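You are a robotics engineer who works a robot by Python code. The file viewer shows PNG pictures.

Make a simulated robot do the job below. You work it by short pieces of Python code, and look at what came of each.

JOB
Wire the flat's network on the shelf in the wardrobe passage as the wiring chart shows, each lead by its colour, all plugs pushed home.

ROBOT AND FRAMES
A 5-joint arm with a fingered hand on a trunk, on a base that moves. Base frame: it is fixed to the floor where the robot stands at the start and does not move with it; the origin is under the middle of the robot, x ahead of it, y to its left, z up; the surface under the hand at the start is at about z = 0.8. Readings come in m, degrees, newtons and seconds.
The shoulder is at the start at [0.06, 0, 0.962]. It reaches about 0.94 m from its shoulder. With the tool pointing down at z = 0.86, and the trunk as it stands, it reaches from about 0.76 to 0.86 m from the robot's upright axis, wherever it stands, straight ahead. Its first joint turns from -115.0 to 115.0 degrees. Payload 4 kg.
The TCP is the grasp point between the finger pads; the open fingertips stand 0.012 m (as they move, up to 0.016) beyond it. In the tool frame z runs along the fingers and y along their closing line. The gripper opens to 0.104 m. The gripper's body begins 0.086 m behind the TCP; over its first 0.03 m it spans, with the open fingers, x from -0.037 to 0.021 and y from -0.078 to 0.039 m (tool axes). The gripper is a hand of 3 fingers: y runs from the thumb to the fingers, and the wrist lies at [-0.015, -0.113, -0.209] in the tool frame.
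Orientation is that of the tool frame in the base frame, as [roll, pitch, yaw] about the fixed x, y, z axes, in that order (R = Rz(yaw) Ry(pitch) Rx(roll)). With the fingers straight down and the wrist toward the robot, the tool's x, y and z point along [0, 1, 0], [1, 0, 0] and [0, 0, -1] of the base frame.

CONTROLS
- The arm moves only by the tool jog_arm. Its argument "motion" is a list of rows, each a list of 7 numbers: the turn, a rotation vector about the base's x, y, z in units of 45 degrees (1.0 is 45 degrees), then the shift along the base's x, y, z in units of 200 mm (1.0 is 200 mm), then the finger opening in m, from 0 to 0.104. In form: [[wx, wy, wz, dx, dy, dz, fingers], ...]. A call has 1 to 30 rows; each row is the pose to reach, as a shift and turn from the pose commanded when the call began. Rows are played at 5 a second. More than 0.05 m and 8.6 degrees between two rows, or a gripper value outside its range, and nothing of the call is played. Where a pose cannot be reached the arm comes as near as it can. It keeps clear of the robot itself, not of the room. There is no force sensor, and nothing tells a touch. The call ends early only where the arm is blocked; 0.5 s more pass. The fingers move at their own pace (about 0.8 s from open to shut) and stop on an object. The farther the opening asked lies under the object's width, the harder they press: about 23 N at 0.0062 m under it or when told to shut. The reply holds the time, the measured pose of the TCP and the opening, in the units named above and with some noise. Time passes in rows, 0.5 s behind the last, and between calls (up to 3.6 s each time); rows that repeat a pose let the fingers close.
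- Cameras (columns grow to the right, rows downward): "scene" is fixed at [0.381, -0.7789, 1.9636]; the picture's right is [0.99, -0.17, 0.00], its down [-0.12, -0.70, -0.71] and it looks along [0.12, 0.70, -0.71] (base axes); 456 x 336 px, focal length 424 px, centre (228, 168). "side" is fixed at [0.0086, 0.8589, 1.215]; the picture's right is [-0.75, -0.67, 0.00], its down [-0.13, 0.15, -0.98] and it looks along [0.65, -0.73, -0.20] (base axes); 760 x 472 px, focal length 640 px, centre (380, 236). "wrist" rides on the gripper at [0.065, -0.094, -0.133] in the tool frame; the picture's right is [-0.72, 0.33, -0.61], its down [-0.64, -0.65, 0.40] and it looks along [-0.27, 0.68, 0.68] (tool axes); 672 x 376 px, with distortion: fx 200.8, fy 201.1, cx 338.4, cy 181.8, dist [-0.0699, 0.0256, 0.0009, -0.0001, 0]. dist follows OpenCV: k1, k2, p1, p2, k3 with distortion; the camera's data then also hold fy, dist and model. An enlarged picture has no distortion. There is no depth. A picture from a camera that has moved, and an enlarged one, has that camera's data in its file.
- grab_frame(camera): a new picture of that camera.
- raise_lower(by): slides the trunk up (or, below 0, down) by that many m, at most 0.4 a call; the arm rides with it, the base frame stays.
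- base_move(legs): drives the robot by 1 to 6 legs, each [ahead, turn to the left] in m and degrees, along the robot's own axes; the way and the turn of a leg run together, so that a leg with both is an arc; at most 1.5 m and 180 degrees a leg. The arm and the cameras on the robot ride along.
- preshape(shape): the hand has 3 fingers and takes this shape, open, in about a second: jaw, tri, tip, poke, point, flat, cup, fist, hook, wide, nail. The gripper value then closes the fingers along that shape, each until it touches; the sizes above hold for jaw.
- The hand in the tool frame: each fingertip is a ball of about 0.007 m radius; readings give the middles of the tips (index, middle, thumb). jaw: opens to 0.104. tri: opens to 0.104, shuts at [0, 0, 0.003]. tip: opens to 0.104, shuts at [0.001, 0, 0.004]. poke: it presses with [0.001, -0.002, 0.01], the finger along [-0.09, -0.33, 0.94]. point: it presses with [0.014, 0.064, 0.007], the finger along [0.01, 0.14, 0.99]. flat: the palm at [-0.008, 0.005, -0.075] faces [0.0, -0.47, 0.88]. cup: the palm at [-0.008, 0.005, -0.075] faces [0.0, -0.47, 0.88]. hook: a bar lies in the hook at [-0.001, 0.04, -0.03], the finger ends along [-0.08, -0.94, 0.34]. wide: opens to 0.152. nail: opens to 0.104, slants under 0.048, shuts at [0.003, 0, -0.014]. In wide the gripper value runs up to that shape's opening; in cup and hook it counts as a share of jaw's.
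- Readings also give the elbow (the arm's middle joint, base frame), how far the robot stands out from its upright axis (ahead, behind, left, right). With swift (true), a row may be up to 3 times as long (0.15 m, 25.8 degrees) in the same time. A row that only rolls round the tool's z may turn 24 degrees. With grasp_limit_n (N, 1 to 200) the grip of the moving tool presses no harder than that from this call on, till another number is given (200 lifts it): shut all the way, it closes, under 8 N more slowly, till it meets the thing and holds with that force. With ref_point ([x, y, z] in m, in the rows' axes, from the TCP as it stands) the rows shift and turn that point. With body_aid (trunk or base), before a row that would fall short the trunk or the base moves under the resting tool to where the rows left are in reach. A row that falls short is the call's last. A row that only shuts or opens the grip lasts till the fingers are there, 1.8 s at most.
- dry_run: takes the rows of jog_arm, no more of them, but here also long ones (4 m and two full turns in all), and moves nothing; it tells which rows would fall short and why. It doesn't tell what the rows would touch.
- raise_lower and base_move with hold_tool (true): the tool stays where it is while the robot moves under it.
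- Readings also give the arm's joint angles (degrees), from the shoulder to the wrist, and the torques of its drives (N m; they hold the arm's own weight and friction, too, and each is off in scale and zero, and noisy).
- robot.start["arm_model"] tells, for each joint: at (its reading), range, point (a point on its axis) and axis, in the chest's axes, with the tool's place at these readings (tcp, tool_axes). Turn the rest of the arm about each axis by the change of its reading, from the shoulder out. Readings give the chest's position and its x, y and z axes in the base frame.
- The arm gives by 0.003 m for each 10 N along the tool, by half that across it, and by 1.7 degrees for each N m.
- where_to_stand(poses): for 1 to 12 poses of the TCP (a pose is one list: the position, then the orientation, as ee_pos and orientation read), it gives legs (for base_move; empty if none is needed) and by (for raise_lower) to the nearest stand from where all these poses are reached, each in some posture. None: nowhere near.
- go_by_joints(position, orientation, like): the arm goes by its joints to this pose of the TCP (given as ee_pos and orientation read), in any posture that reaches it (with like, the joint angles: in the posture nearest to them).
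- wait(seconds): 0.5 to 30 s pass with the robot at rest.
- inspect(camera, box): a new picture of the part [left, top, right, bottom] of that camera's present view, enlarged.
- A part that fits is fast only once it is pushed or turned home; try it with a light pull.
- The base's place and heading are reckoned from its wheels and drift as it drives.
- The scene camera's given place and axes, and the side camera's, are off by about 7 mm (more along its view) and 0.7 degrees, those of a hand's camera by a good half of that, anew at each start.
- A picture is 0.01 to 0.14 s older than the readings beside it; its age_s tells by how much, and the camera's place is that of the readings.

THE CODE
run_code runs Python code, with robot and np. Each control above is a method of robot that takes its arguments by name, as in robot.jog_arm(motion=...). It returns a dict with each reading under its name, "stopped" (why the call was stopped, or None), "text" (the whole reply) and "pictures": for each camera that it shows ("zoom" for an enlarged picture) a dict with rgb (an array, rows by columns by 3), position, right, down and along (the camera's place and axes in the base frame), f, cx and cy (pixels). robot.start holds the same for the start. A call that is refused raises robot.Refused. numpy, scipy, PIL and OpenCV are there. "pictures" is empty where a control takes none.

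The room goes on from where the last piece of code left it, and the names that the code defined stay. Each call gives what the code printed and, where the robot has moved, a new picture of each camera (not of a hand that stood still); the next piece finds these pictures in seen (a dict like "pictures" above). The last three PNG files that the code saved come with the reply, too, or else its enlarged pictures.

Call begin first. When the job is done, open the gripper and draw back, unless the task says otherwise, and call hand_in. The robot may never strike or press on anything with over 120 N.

Request:
begin()

```text
The code runs in /workdir/runs/start0.
t: 0.0
ee_pos: [0.4607, 0.3052, 1.2038]
orientation: [-179.9, -0.5, 124.7]
width: 0.1038
shape: jaw
fingertips: [[0.0064, 0.0582, 0.0028], [-0.0113, 0.0584, 0.0042], [-0.0002, -0.0592, 0.0017]]
joint angles: [-35.3, 2.5, 0.0, 75.1, 0.0, 65.4, 0.8]
joint torques: [-0.29, -7.26, -0.25, -8.98, 0.08, -0.79, 0.0]
elbow: [0.1031, 0.0307, 1.2993]
trunk travel left (down, up): [-0.475, 0.515]
robot x, y, heading: [0.0023, -0.0009, 0.1]
stands out: [0.536, 0.286, 0.353, 0.326]
chest position: [-0.0003, 0.0002, 0.9629]
chest axes: [[1.0, 0.0, 0.0], [0.0, 1.0, -0.0001], [0.0, 0.0001, 1.0]]
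at 0 s; pictures: scene, wrist, side
```

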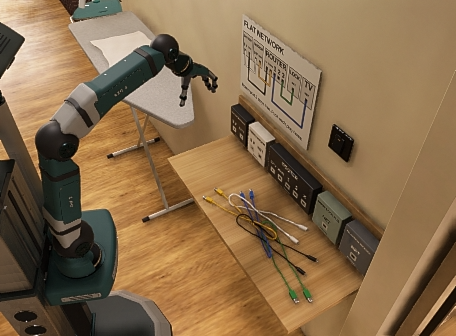

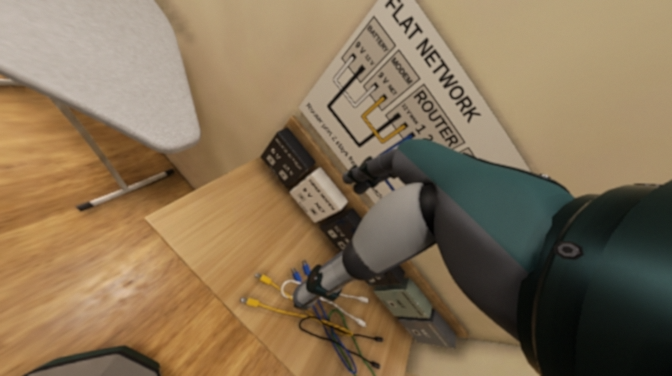

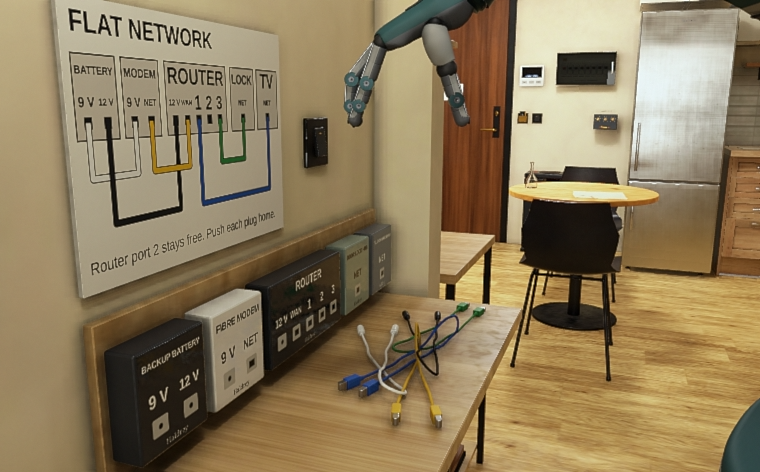

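```python
from PIL import Image
import json
print(robot.start.keys())
print(robot.start['arm_model'])
for k,v in robot.start['pictures'].items():
    print(k,{a:b for a,b in v.items() if a!='rgb'})
def save(p,name):
    Image.fromarray(np.asarray(p['rgb']).astype(np.uint8)).save(name)
r=robot.inspect(camera='side',box=[50,0,300,300]); save(r['pictures']['zoom'],'a.png'); print({a:b for a,b in r['pictures']['zoom'].items() if a!='rgb'}, r['pictures']['zoom']['rgb'].shape)
r=robot.inspect(camera='side',box=[320,290,500,440]); save(r['pictures']['zoom'],'b.png')
r=robot.inspect(camera='scene',box=[190,170,330,320]); save(r['pictures']['zoom'],'c.png')
print(r['text'])
```

```text
dict_keys(['stopped', 'text', 't', 'ee_pos', 'orientation', 'width', 'shape', 'fingertips', 'joint angles', 'joint torques', 'elbow', 'trunk travel left (down, up)', 'robot x, y, heading', 'stands out', 'chest position', 'chest axes', 'pictures', 'arm_model'])
{'at': [-35.34, 2.49, 0.0, 75.14, 0.0, 65.38, 0.78], 'range': [[-112.0, 112.0], [-18.0, 155.0], [0.0, 0.0], [2.0, 147.0], [0.0, 0.0], [-115.0, 115.0], [-172.0, 172.0]], 'point': [[0.06, -0.0001, -0.0999], [0.06, -0.0001, 0.0001], [0.0636, 0.0024, 0.1018], [0.1025, 0.0299, 0.3375], [0.1863, 0.0894, 0.3983], [0.3785, 0.2257, 0.45], [0.4128, 0.25, 0.3941]], 'axis': [[0.0, 0.0001, -1.0], [-0.5784, 0.8157, 0.0001], [0.0, 0.0, 0.0], [-0.5784, 0.8157, 0.0001], [0.0, 0.0, 0.0], [-0.5784, 0.8157, 0.0001], [0.4908, 0.3482, -0.7987]], 'slides': [False, False, False, False, False, False, False], 'tcp': [0.4622, 0.3041, 0.2409], 'tool_axes': [[-0.5694, 0.822, 0.0083], [0.822, 0.5695, -0.0001], [-0.0048, 0.0068, -1.0]]}
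scene {'position': array([ 0.381 , -0.7789,  1.9636]), 'right': array([ 0.9863, -0.1651,  0.    ]), 'down': array([-0.1165, -0.6959, -0.7086]), 'along': array([ 0.117 ,  0.6989, -0.7056]), 'f': 423.8, 'cx': 228.0, 'cy': 168.0, 'age_s': 0.043}
wrist {'position': array([0.3475, 0.3024, 1.3347]), 'right': array([ 0.6809, -0.4113,  0.6061]), 'down': array([-0.1746, -0.8947, -0.411 ]), 'along': array([ 0.7113,  0.174 , -0.681 ]), 'f': 200.8, 'cx': 338.4, 'cy': 181.8, 'fy': 201.1, 'dist': array([-0.0699,  0.0256,  0.0009, -0.0001,  0.    ]), 'model': 'radial', 'age_s': 0.021}
side {'position': array([0.0086, 0.8589, 1.215 ]), 'right': array([-0.7458, -0.6662,  0.    ]), 'down': array([-0.1346,  0.1507, -0.9794]), 'along': array([ 0.6525, -0.7304, -0.202 ]), 'f': 639.9, 'cx': 380.0, 'cy': 236.0, 'age_s': 0.036}
{'position': array([0.0086, 0.8589, 1.215 ]), 'right': array([-0.7458, -0.6662,  0.    ]), 'down': array([-0.1346,  0.1507, -0.9794]), 'along': array([ 0.6525, -0.7304, -0.202 ]), 'f': 1006.8, 'cx': 597.9, 'cy': 371.3, 'age_s': 0.036} (472, 760, 3)
2.24 times; it has an f, cx and cy of its own
at 0 s; pictures: a.png, b.png, c.png
```

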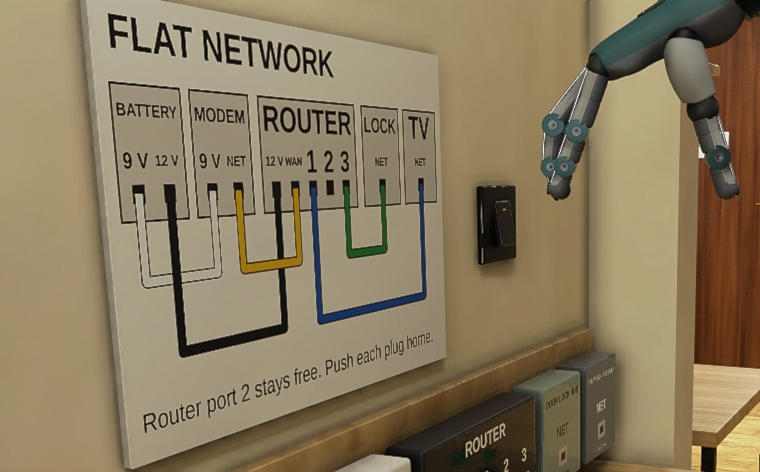

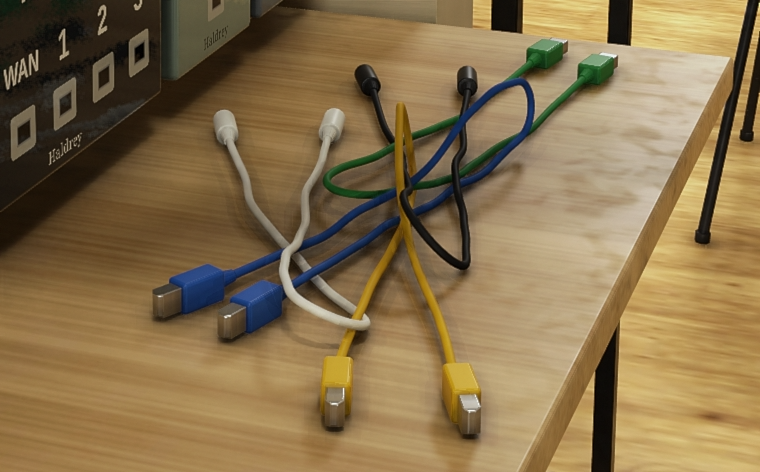

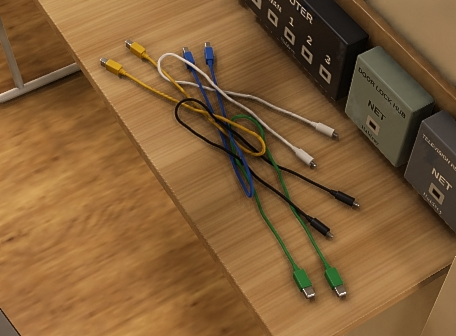

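```python
Z={}
def zoom(cam,box,name):
    r=robot.inspect(camera=cam,box=box); p=r['pictures']['zoom']; save(p,name+'.png'); Z[name]=p; return p
zoom('side',[100,280,280,470],'s1')
zoom('side',[255,215,400,375],'s2')
zoom('scene',[225,95,390,280],'s3')
```

```text
at 0 s; pictures: s1.png, s2.png, s3.png
```

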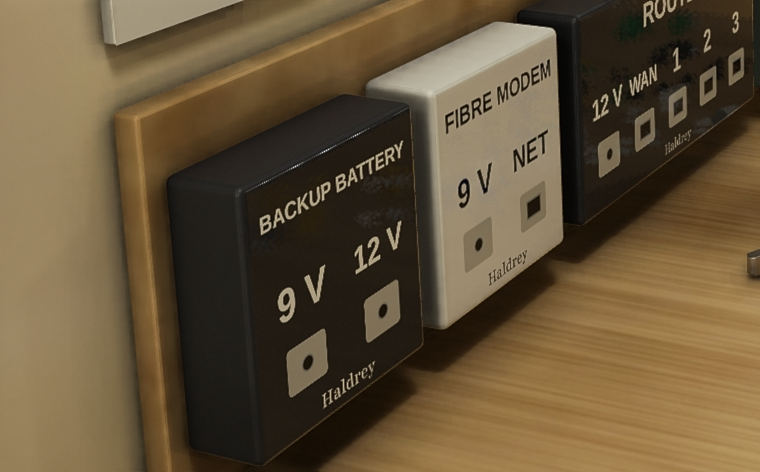

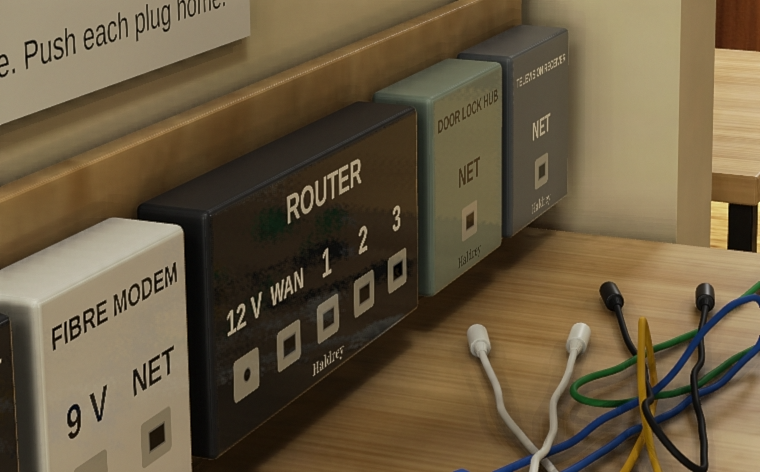

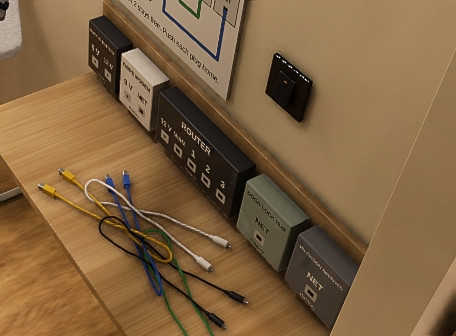

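```python
zoom('scene',[228,105,304,185],'c1')
zoom('scene',[270,160,346,216],'c2')
zoom('scene',[305,205,381,275],'c3')
for n in ['c1','c2','c3']:
    Image.open(n+'.png').resize((912,672),Image.LANCZOS).save(n+'x.png')
```

```text
at 0 s; pictures: c1x.png, c2x.png, c3x.png
```

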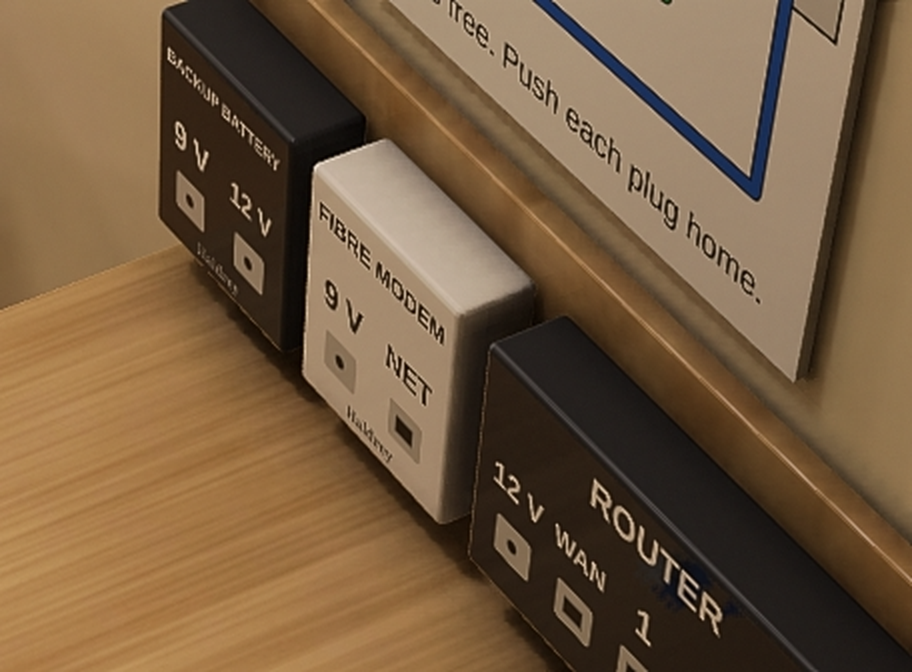

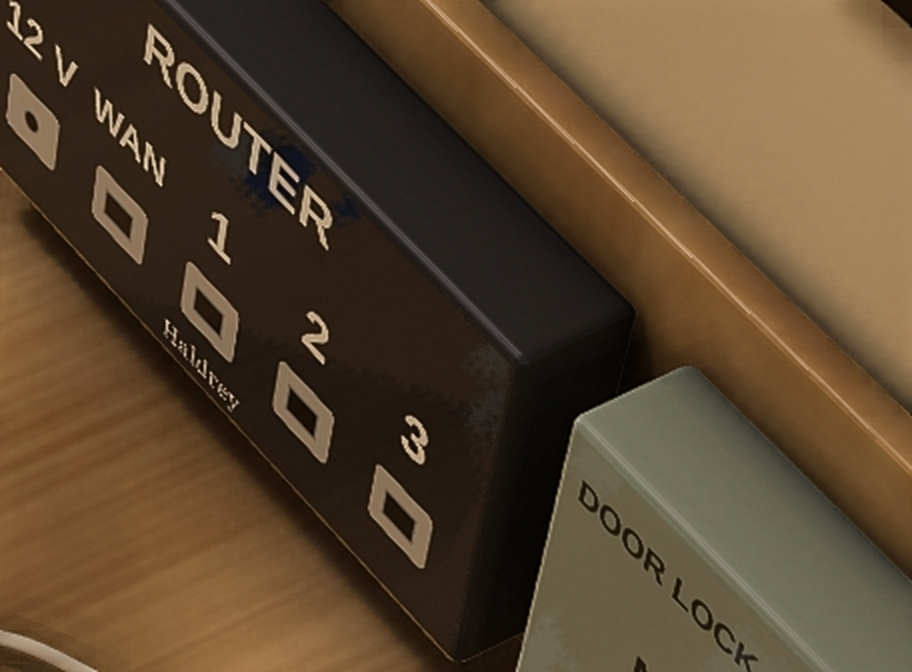

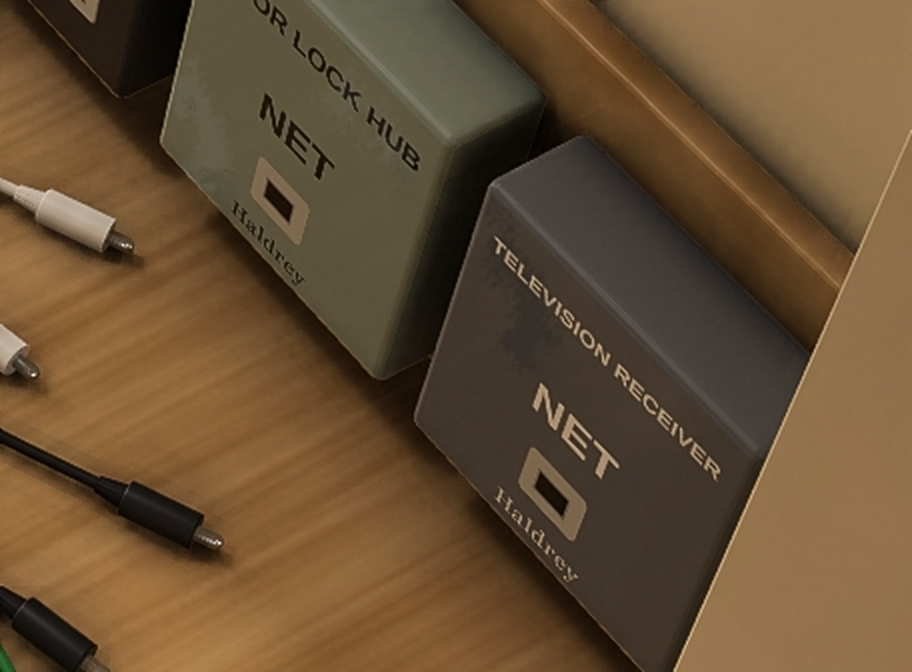

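```python
import cv2
from scipy.spatial.transform import Rotation as Rot
from scipy.optimize import least_squares
np.set_printoptions(precision=4,suppress=True,linewidth=150)
def ray(p,u,v):
    if p.get('dist') is not None and 'model' in p:
        K=np.array([[p['f'],0,p['cx']],[0,p.get('fy',p['f']),p['cy']],[0,0,1.]])
        x,y=cv2.undistortPoints(np.array([[[u,v]]],float),K,np.array(p['dist'],float))[0,0]
    else:
        x=(u-p['cx'])/p['f']; y=(v-p['cy'])/p['f']
    d=x*np.array(p['right'])+y*np.array(p['down'])+np.array(p['along'])
    return np.array(p['position']),d/np.linalg.norm(d)
def tri(*rs):
    A=np.zeros((3,3));b=np.zeros(3)
    for o,d in rs:
        M=np.eye(3)-np.outer(d,d);A+=M;b+=M@o
    X=np.linalg.solve(A,b)
    return X,[float(np.linalg.norm(np.cross(X-o,d))) for o,d in rs]
def onz(r,z):
    o,d=r; return o+d*(z-o[2])/d[2]
def proj(p,X):
    X=np.asarray(X,float)-p['position']; x=X@p['right']/(X@p['along']); y=X@p['down']/(X@p['along'])
    if 'model' in p:
        k1,k2,p1,p2,k3=p['dist']; r2=x*x+y*y; g=1+k1*r2+k2*r2*r2+k3*r2**3
        x,y=x*g+2*p1*x*y+p2*(r2+2*x*x), y*g+p1*(r2+2*y*y)+2*p2*x*y
    return np.array([p['f']*x+p['cx'],p.get('fy',p['f'])*y+p['cy']])
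obs={'B9':(('s1',307.5,362),('c1',190,201)),'B12':(('s1',382.5,310.5),('c1',248,263)),'M9':(('s1',478.5,244),('c1',339.5,362)),'MN':(('s1',533.5,206),('c1',404,430)),
'R12':(('s2',246.5,374.5),('c2',32,121)),'RW':(('s2',289,346),('c2',119,214)),'R1':(('s2',328,318.5),('c2',209,311)),'R2':(('s2',364,293.5),('c2',303,412)),'R3':(('s2',397,270),('c2',400,516)),
'LK':(('s2',470,220.5),('c3',279,200)),'TV':(('s2',541.5,171),('c3',552,494))}
S0={}
for k,(a,b) in obs.items():
    X,e=tri(ray(Z[a[0]],a[1],a[2]),ray(Z[b[0]],b[1]/2,b[2]/2)); S0[k]=X; print(k,X,np.round(e,4))
zoom('scene',[196,175,272,231],'p1')
zoom('scene',[222,200,298,256],'p2')
zoom('scene',[255,240,340,310],'p3')
for n in ['p1','p2','p3']:
    Image.open(n+'.png').resize((912,672),Image.LANCZOS).save(n+'x.png')
```

```text
B9 [0.6274 0.5315 0.8623] [0.0017 0.0017]
B12 [0.6464 0.4814 0.8625] [0.0016 0.0016]
M9 [0.675  0.4059 0.8626] [0.0019 0.0019]
MN [0.6942 0.3559 0.8629] [0.0017 0.0017]
R12 [0.7249 0.2759 0.8627] [0.002 0.002]
RW [0.7412 0.2334 0.8624] [0.0019 0.0019]
R1 [0.7575 0.1905 0.8626] [0.0021 0.0021]
R2 [0.774  0.1477 0.8626] [0.0022 0.0022]
R3 [0.7904 0.105  0.8628] [0.0024 0.0024]
LK [0.8302 0.0001 0.8627] [0.0023 0.0023]
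TV [ 0.8785 -0.1253  0.8624] [0.0027 0.0027]
at 0 s; pictures: p1x.png, p2x.png, p3x.png
```

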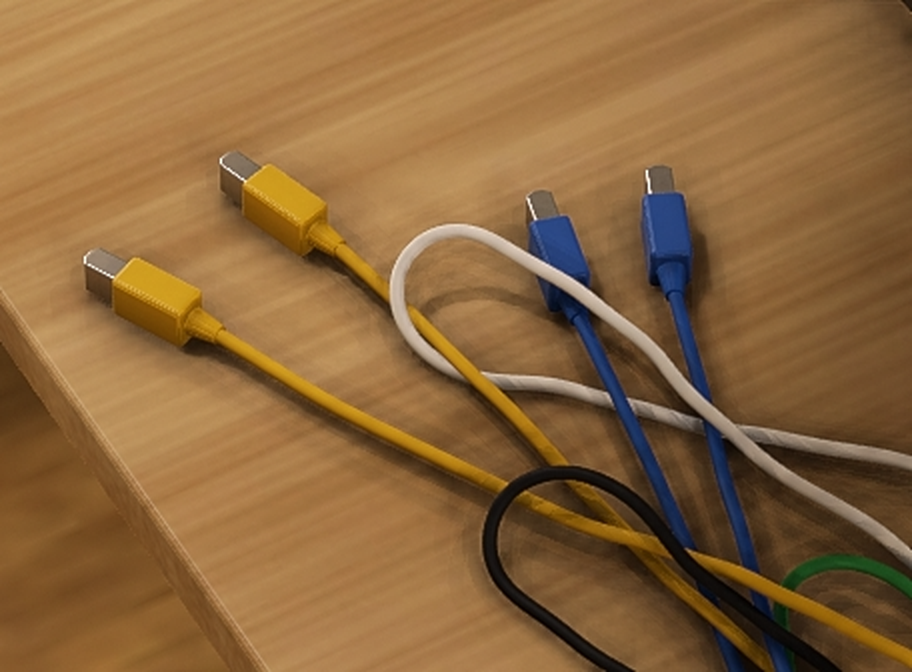

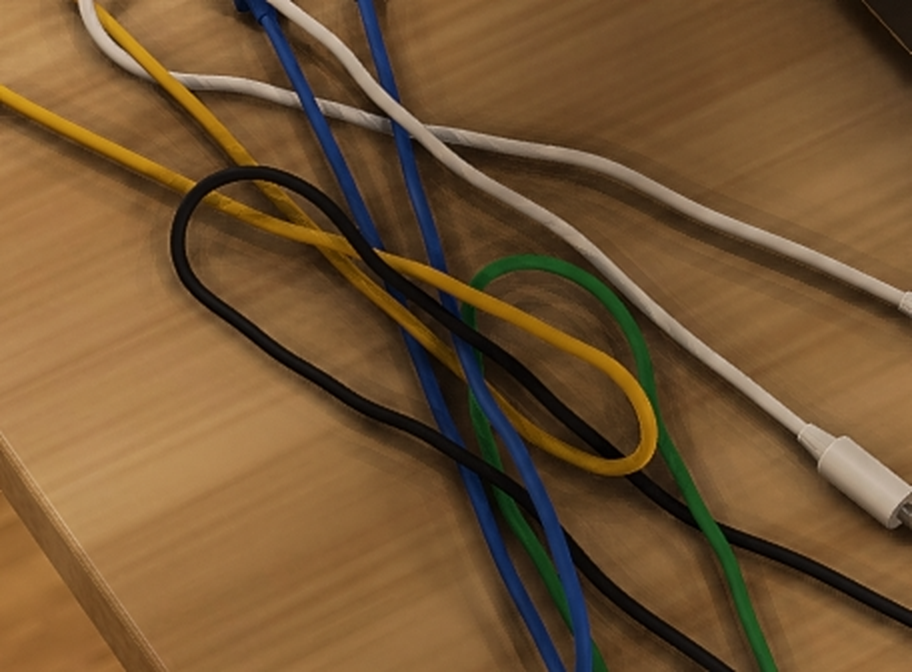

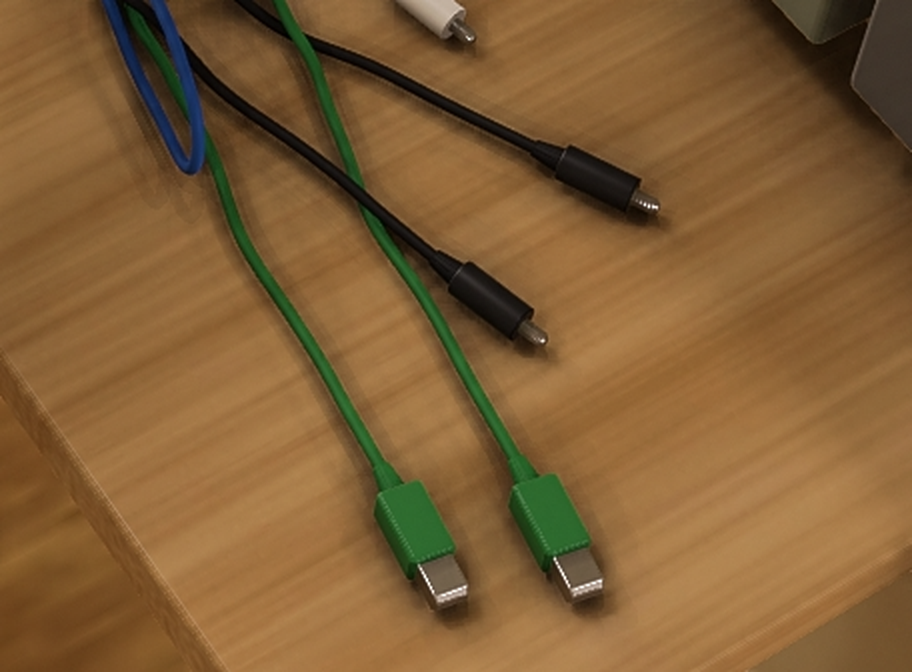

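```python
zoom('side',[328,360,455,438],'q1')
zoom('side',[350,290,490,345],'q2')
zoom('side',[335,310,470,400],'q3')
```

```text
at 0 s; pictures: q1.png, q2.png, q3.png
```

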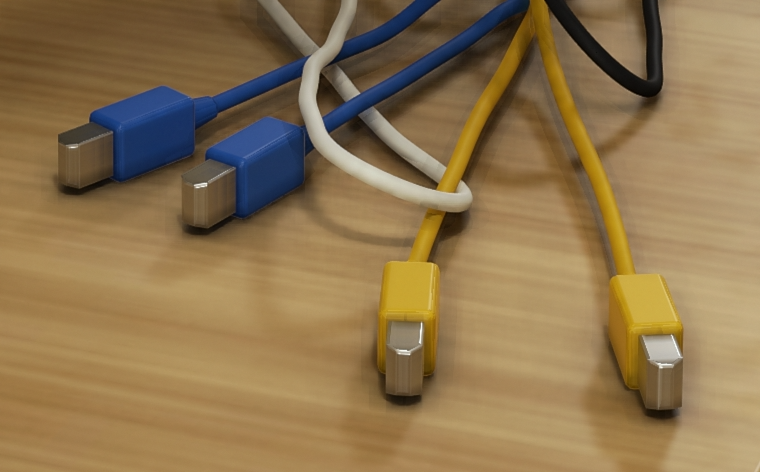

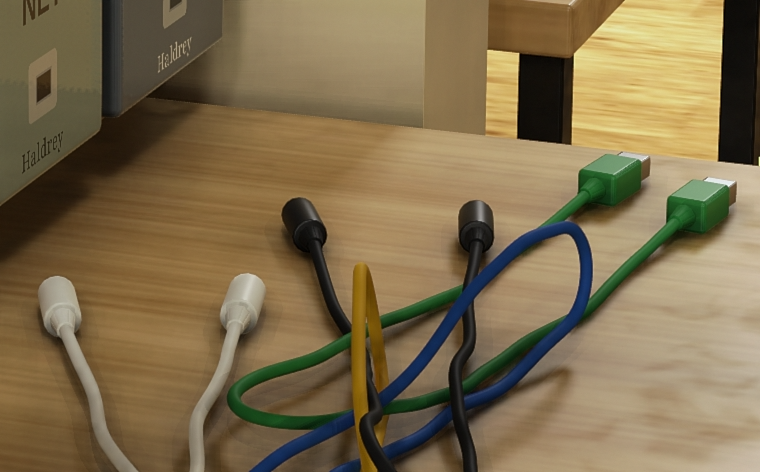

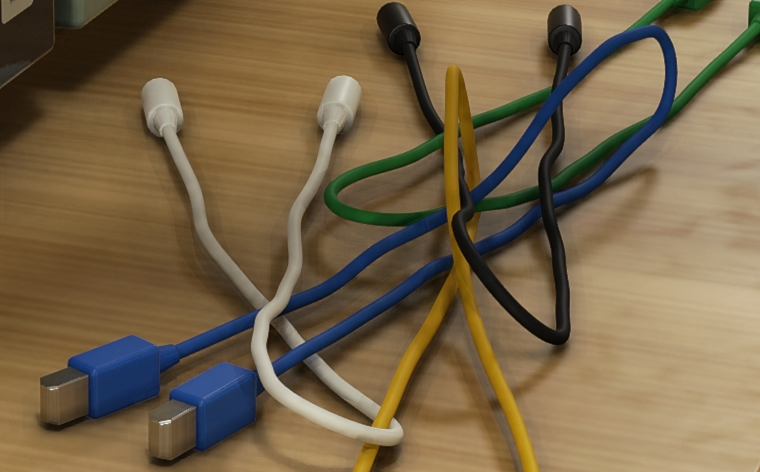

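```python
def T2(a,b):
    return tri(ray(Z[a[0]],a[1],a[2]),ray(Z[b[0]],b[1]/2,b[2]/2))
pl={'Y1tip':(('q1',405,372),('p1',228,168)),'Y1rear':(('q1',420,258),('p1',343,250)),
'Y2tip':(('q1',663,385),('p1',92,266)),'Y2rear':(('q1',622,270),('p1',222,336)),
'B1tip':(('q1',68,165),('p1',658,176)),'B1rear':(('q1',216,104),('p1',675,297)),
'B2tip':(('q1',193,203),('p1',538,201)),
'G1c':(('q2',610,180),('p3',551,522)),'G2c':(('q2',698,205),('p3',415,528)),
'K1c':(('q2',303,222),('p3',598,178)),'K2c':(('q2',476,225),('p3',490,300)),
'W1c':(('q2',60,303),('c3',76,220)),'W2c':(('q2',243,301),('p2',866,482))}
for k,(a,b) in pl.items():
    X,e=T2(a,b); print(k,X,np.round(e,4))
A=np.array([S0[k] for k in S0]); c=A.mean(0); u,s,vt=np.linalg.svd(A-c); a=vt[0]*np.sign(vt[0][1]); print(a,np.degrees(np.arctan2(-a[0],a[1])))
print((A-c)@a)
def ortho(p,x0,x1,y0,y1,z,s):
    # picture: up = +x, left=+y
    H=int((x1-x0)/s);W=int((y1-y0)/s)
    xx,yy=np.meshgrid(x1-np.arange(H)*s,y1-np.arange(W)*s,indexing='ij')
    X=np.stack([xx,yy,np.full_like(xx,z)],-1).reshape(-1,3)
    uv=proj(p,X).astype(np.float32)
    return cv2.remap(np.asarray(p['rgb']).astype(np.uint8),uv[0].reshape(H,W),uv[1].reshape(H,W),cv2.INTER_CUBIC)
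p=zoom('scene',[150,100,400,336],'all')
im=ortho(p,0.3,1.1,-0.5,0.7,0.803,0.001)
for x in np.arange(0.3,1.1,0.1): cv2.line(im,(0,int((1.1-x)*1000)),(1200,int((1.1-x)*1000)),(255,255,255),1); cv2.putText(im,'%.1f'%x,(0,int((1.1-x)*1000)-3),0,0.5,(255,255,255))
for y in np.arange(-0.5,0.7,0.1): cv2.line(im,(int((0.7-y)*1000),0),(int((0.7-y)*1000),800),(255,255,255),1); cv2.putText(im,'%.1f'%y,(int((0.7-y)*1000)+2,15),0,0.5,(255,255,255))
Image.fromarray(im).save('map.png')
```

```text
Y1tip [0.5082 0.2679 0.8061] [0.0007 0.0007]
Y1rear [0.5377 0.2274 0.8082] [0.0011 0.0011]
Y2tip [0.4621 0.2351 0.8062] [0.0009 0.0009]
Y2rear [0.4979 0.2008 0.808 ] [0.0023 0.0023]
B1tip [0.638  0.2432 0.8059] [0.0009 0.0009]
B1rear [0.6334 0.1941 0.8067] [0.0014 0.0014]
B2tip [0.5997 0.2387 0.8064] [0.0009 0.0009]
G1c [ 0.7206 -0.1955  0.8043] [0.0021 0.0021]
G2c [ 0.6782 -0.1908  0.805 ] [0.0021 0.0021]
K1c [ 0.7734 -0.0774  0.805 ] [0.0028 0.0028]
K2c [ 0.7245 -0.1165  0.8052] [0.0025 0.0025]
W1c [0.7803 0.0443 0.8052] [0.0027 0.0027]
W2c [0.7356 0.0008 0.805 ] [0.0027 0.0027]
[-0.3573  0.934  -0.0001] 20.933368480486664
[ 0.3157  0.2621  0.1814  0.1278  0.0422 -0.0034 -0.0492 -0.0952 -0.1408 -0.2531 -0.3875]
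at 0 s; pictures: all.png, map.png
```

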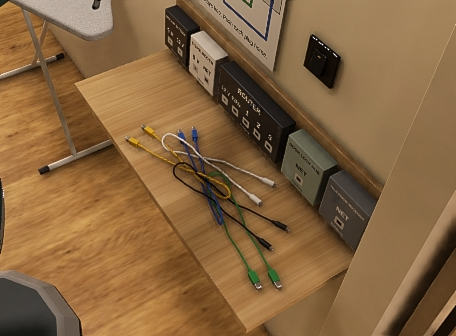

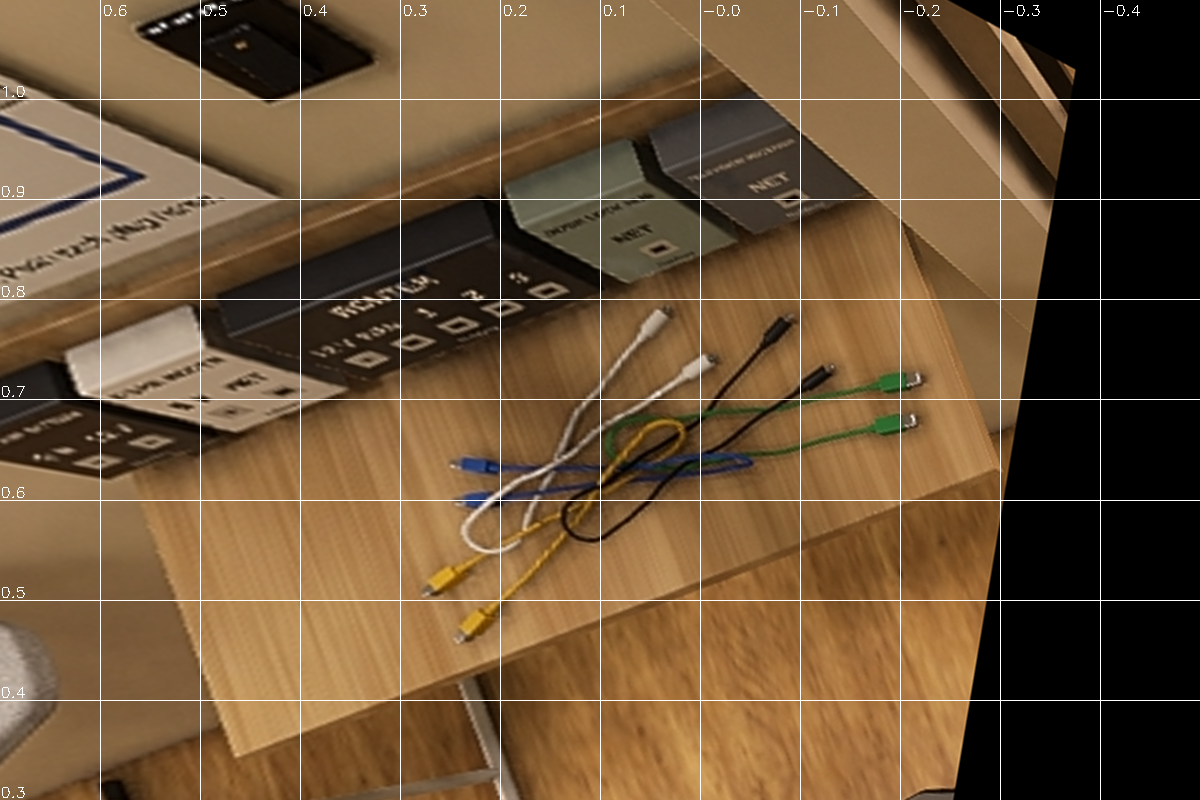

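```python
import time
AM=robot.start['arm_model']
JI=[0,1,3,5,6]
q0=np.array(AM['at'])[JI]; JP=np.array(AM['point'])[JI]; JA=np.array(AM['axis'])[JI]; JA/=np.linalg.norm(JA,axis=1)[:,None]
JR=np.array(AM['range'])[JI]
R0=np.array(AM['tool_axes']).T; U,_,Vt=np.linalg.svd(R0); R0=U@Vt; P0=np.array(AM['tcp'])
def fk(q,pts=False):
    R=np.eye(3);t=np.zeros(3);out=[]
    for i in range(5):
        out.append(R@JP[i]+t)
        Ri=Rot.from_rotvec(JA[i]*np.radians(q[i]-q0[i])).as_matrix()
        t=t+R@(JP[i]-Ri@JP[i]); R=R@Ri
    if pts: return R@P0+t,R@R0,out
    return R@P0+t,R@R0
def eul(R): return Rot.from_matrix(R).as_euler('xyz',degrees=True)
def mat(e): return Rot.from_euler('xyz',e,degrees=True).as_matrix()
p,R=fk(q0);print(p,eul(R), R.T@JA[4], R.T@(JP[3]-p), R.T@(JP[4]-p))
zoom('scene',[0,0,228,168],'r1');zoom('scene',[0,168,228,336],'r2');zoom('scene',[228,168,456,336],'r3')
for n in ['r1','r2','r3']:
    Image.open(n+'.png').resize((912,672),Image.LANCZOS).save(n+'x.png')
sc=robot.start['pictures']['scene']; sd=robot.start['pictures']['side']
for uv in [(108,156),(145,219),(193,200),(160,140)]: print('floor',uv,onz(ray(sc,*uv),0.01))
for uv in [(180,127),(193,115),(70,25),(125,10)]: print('board',uv,onz(ray(sc,*uv),0.85))
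```

```text
[0.4622 0.3041 0.2409] [-179.995    -0.4762  124.7127] [0.0001 0.6018 0.7987] [-0.015  -0.1135 -0.2092] [-0.0151 -0.0714 -0.1533]
floor (108, 156) [-0.072   1.4022  0.01  ]
floor (145, 219) [0.1582 0.8205 0.01  ]
floor (193, 200) [0.4498 0.9196 0.01  ]
floor (160, 140) [0.2815 1.5086 0.01  ]
board (180, 127) [0.41   0.5932 0.85  ]
board (193, 115) [0.4715 0.6642 0.85  ]
board (70, 25) [-0.1236  1.5969  0.85  ]
board (125, 10) [0.181 1.74  0.85 ]
at 0 s; pictures: r1x.png, r2x.png, r3x.png
```

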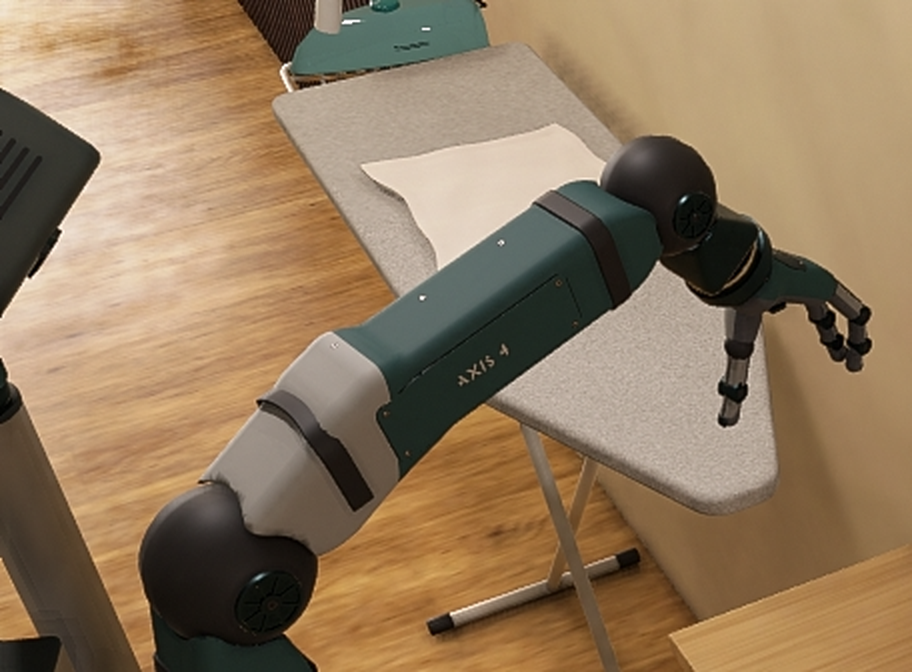

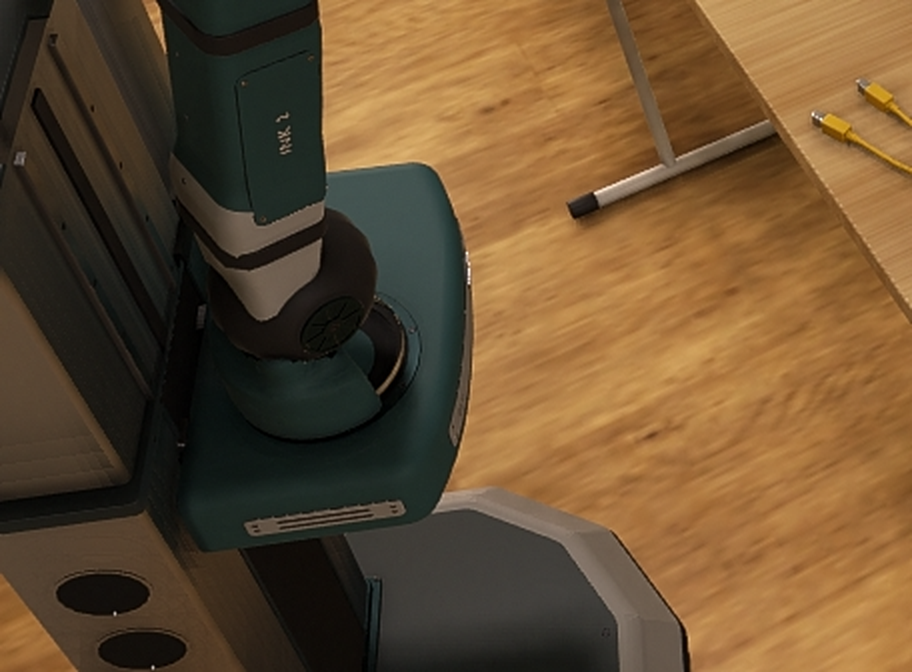

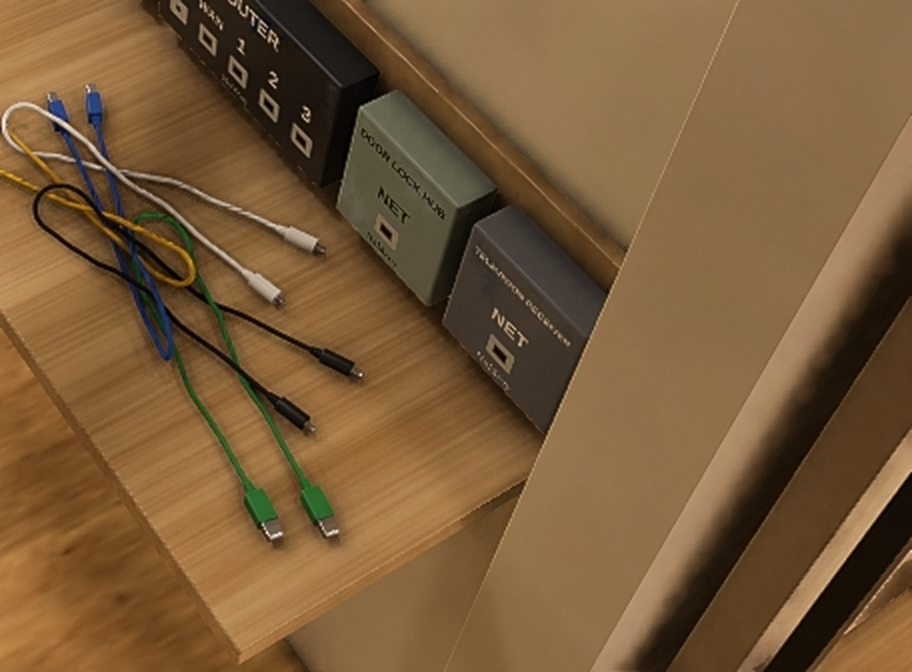

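```python
def show(r,keys=('t','ee_pos','orientation','width','fingertips','joint angles','robot x, y, heading','chest position','stopped')):
    print({k:(np.round(r[k],4).tolist() if k not in('stopped',) else r[k]) for k in keys})
def mosaic(ims,name,cols=2,scale=1.0):
    ims=[np.asarray(i['rgb'] if isinstance(i,dict) else i).astype(np.uint8) for i in ims]
    h=max(i.shape[0] for i in ims);w=max(i.shape[1] for i in ims);rows=(len(ims)+cols-1)//cols
    M=np.zeros((rows*h,cols*w,3),np.uint8)
    for k,i in enumerate(ims): M[(k//cols)*h:(k//cols)*h+i.shape[0],(k%cols)*w:(k%cols)*w+i.shape[1]]=i
    im=Image.fromarray(M)
    if scale!=1: im=im.resize((int(M.shape[1]*scale),int(M.shape[0]*scale)),Image.LANCZOS)
    im.save(name)
def zm(cam,box): return robot.inspect(camera=cam,box=[int(round(b)) for b in box])['pictures']['zoom']
for sh in ['jaw','tip','nail']:
    r=robot.preshape(shape=sh)
    r=robot.jog_arm(motion=[[0,0,0,0,0,0,0.016]]*3); show(r)
    mosaic([zm('side',[320,10,520,140]),zm('wrist',[240,150,440,290]),zm('scene',[165,55,235,115])],sh+'.png')
    r=robot.jog_arm(motion=[[0,0,0,0,0,0,0.104]])
print(r['text'])
```

```text
{'t': 3.0, 'ee_pos': [0.4607, 0.3052, 1.2038], 'orientation': [-179.9, -0.5, 124.7], 'width': 0.0157, 'fingertips': [[0.0063, 0.0147, 0.0038], [-0.0105, 0.0152, 0.004], [0.0006, -0.016, 0.0023]], 'joint angles': [-35.3, 2.5, 0.0, 75.1, 0.0, 65.4, 0.8], 'robot x, y, heading': [0.0023, -0.0009, 0.1], 'chest position': [-0.0003, 0.0002, 0.9629], 'stopped': None}
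{'t': 11.8, 'ee_pos': [0.4607, 0.3052, 1.2038], 'orientation': [-179.9, -0.5, 124.7], 'width': 0.0142, 'fingertips': [[0.0007, 0.0155, 0.0036], [-0.01, -0.0038, -0.0467], [0.0, -0.0161, 0.0022]], 'joint angles': [-35.3, 2.5, 0.0, 75.1, 0.0, 65.4, 0.8], 'robot x, y, heading': [0.0023, -0.0009, 0.1], 'chest position': [-0.0003, 0.0002, 0.9629], 'stopped': None}
{'t': 20.3, 'ee_pos': [0.4607, 0.3052, 1.2038], 'orientation': [-179.9, -0.5, 124.7], 'width': 0.0168, 'fingertips': [[0.0032, 0.0152, -0.0141], [-0.01, -0.0038, -0.0467], [0.0016, -0.0156, -0.0146]], 'joint angles': [-35.3, 2.5, 0.0, 75.1, 0.0, 65.4, 0.8], 'robot x, y, heading': [0.0023, -0.0009, 0.1], 'chest position': [-0.0003, 0.0002, 0.9629], 'stopped': None}
t: 25.5
ee_pos: [0.4607, 0.3052, 1.2038]
orientation: [-179.9, -0.5, 124.7]
width: 0.0912
shape: nail
fingertips: [[0.0, 0.0578, 0.0017], [-0.01, -0.0038, -0.0467], [0.0001, -0.0588, 0.0015]]
joint angles: [-35.3, 2.5, 0.0, 75.1, 0.0, 65.4, 0.8]
joint torques: [-0.44, -7.04, -0.48, -9.21, 0.07, -0.81, 0.04]
elbow: [0.1031, 0.0307, 1.2993]
joints allow a turn about the tool's z of: [0.0, 0.0]
trunk travel left (down, up): [-0.475, 0.515]
robot x, y, heading: [0.0023, -0.0009, 0.1]
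stands out: [0.521, 0.286, 0.349, 0.326]
chest position: [-0.0003, 0.0002, 0.9629]
chest axes: [[1.0, 0.0, 0.0], [0.0, 1.0, -0.0001], [0.0, 0.0001, 1.0]]
at 26 s; pictures: scene, wrist, side, jaw.png, tip.png, nail.png
```

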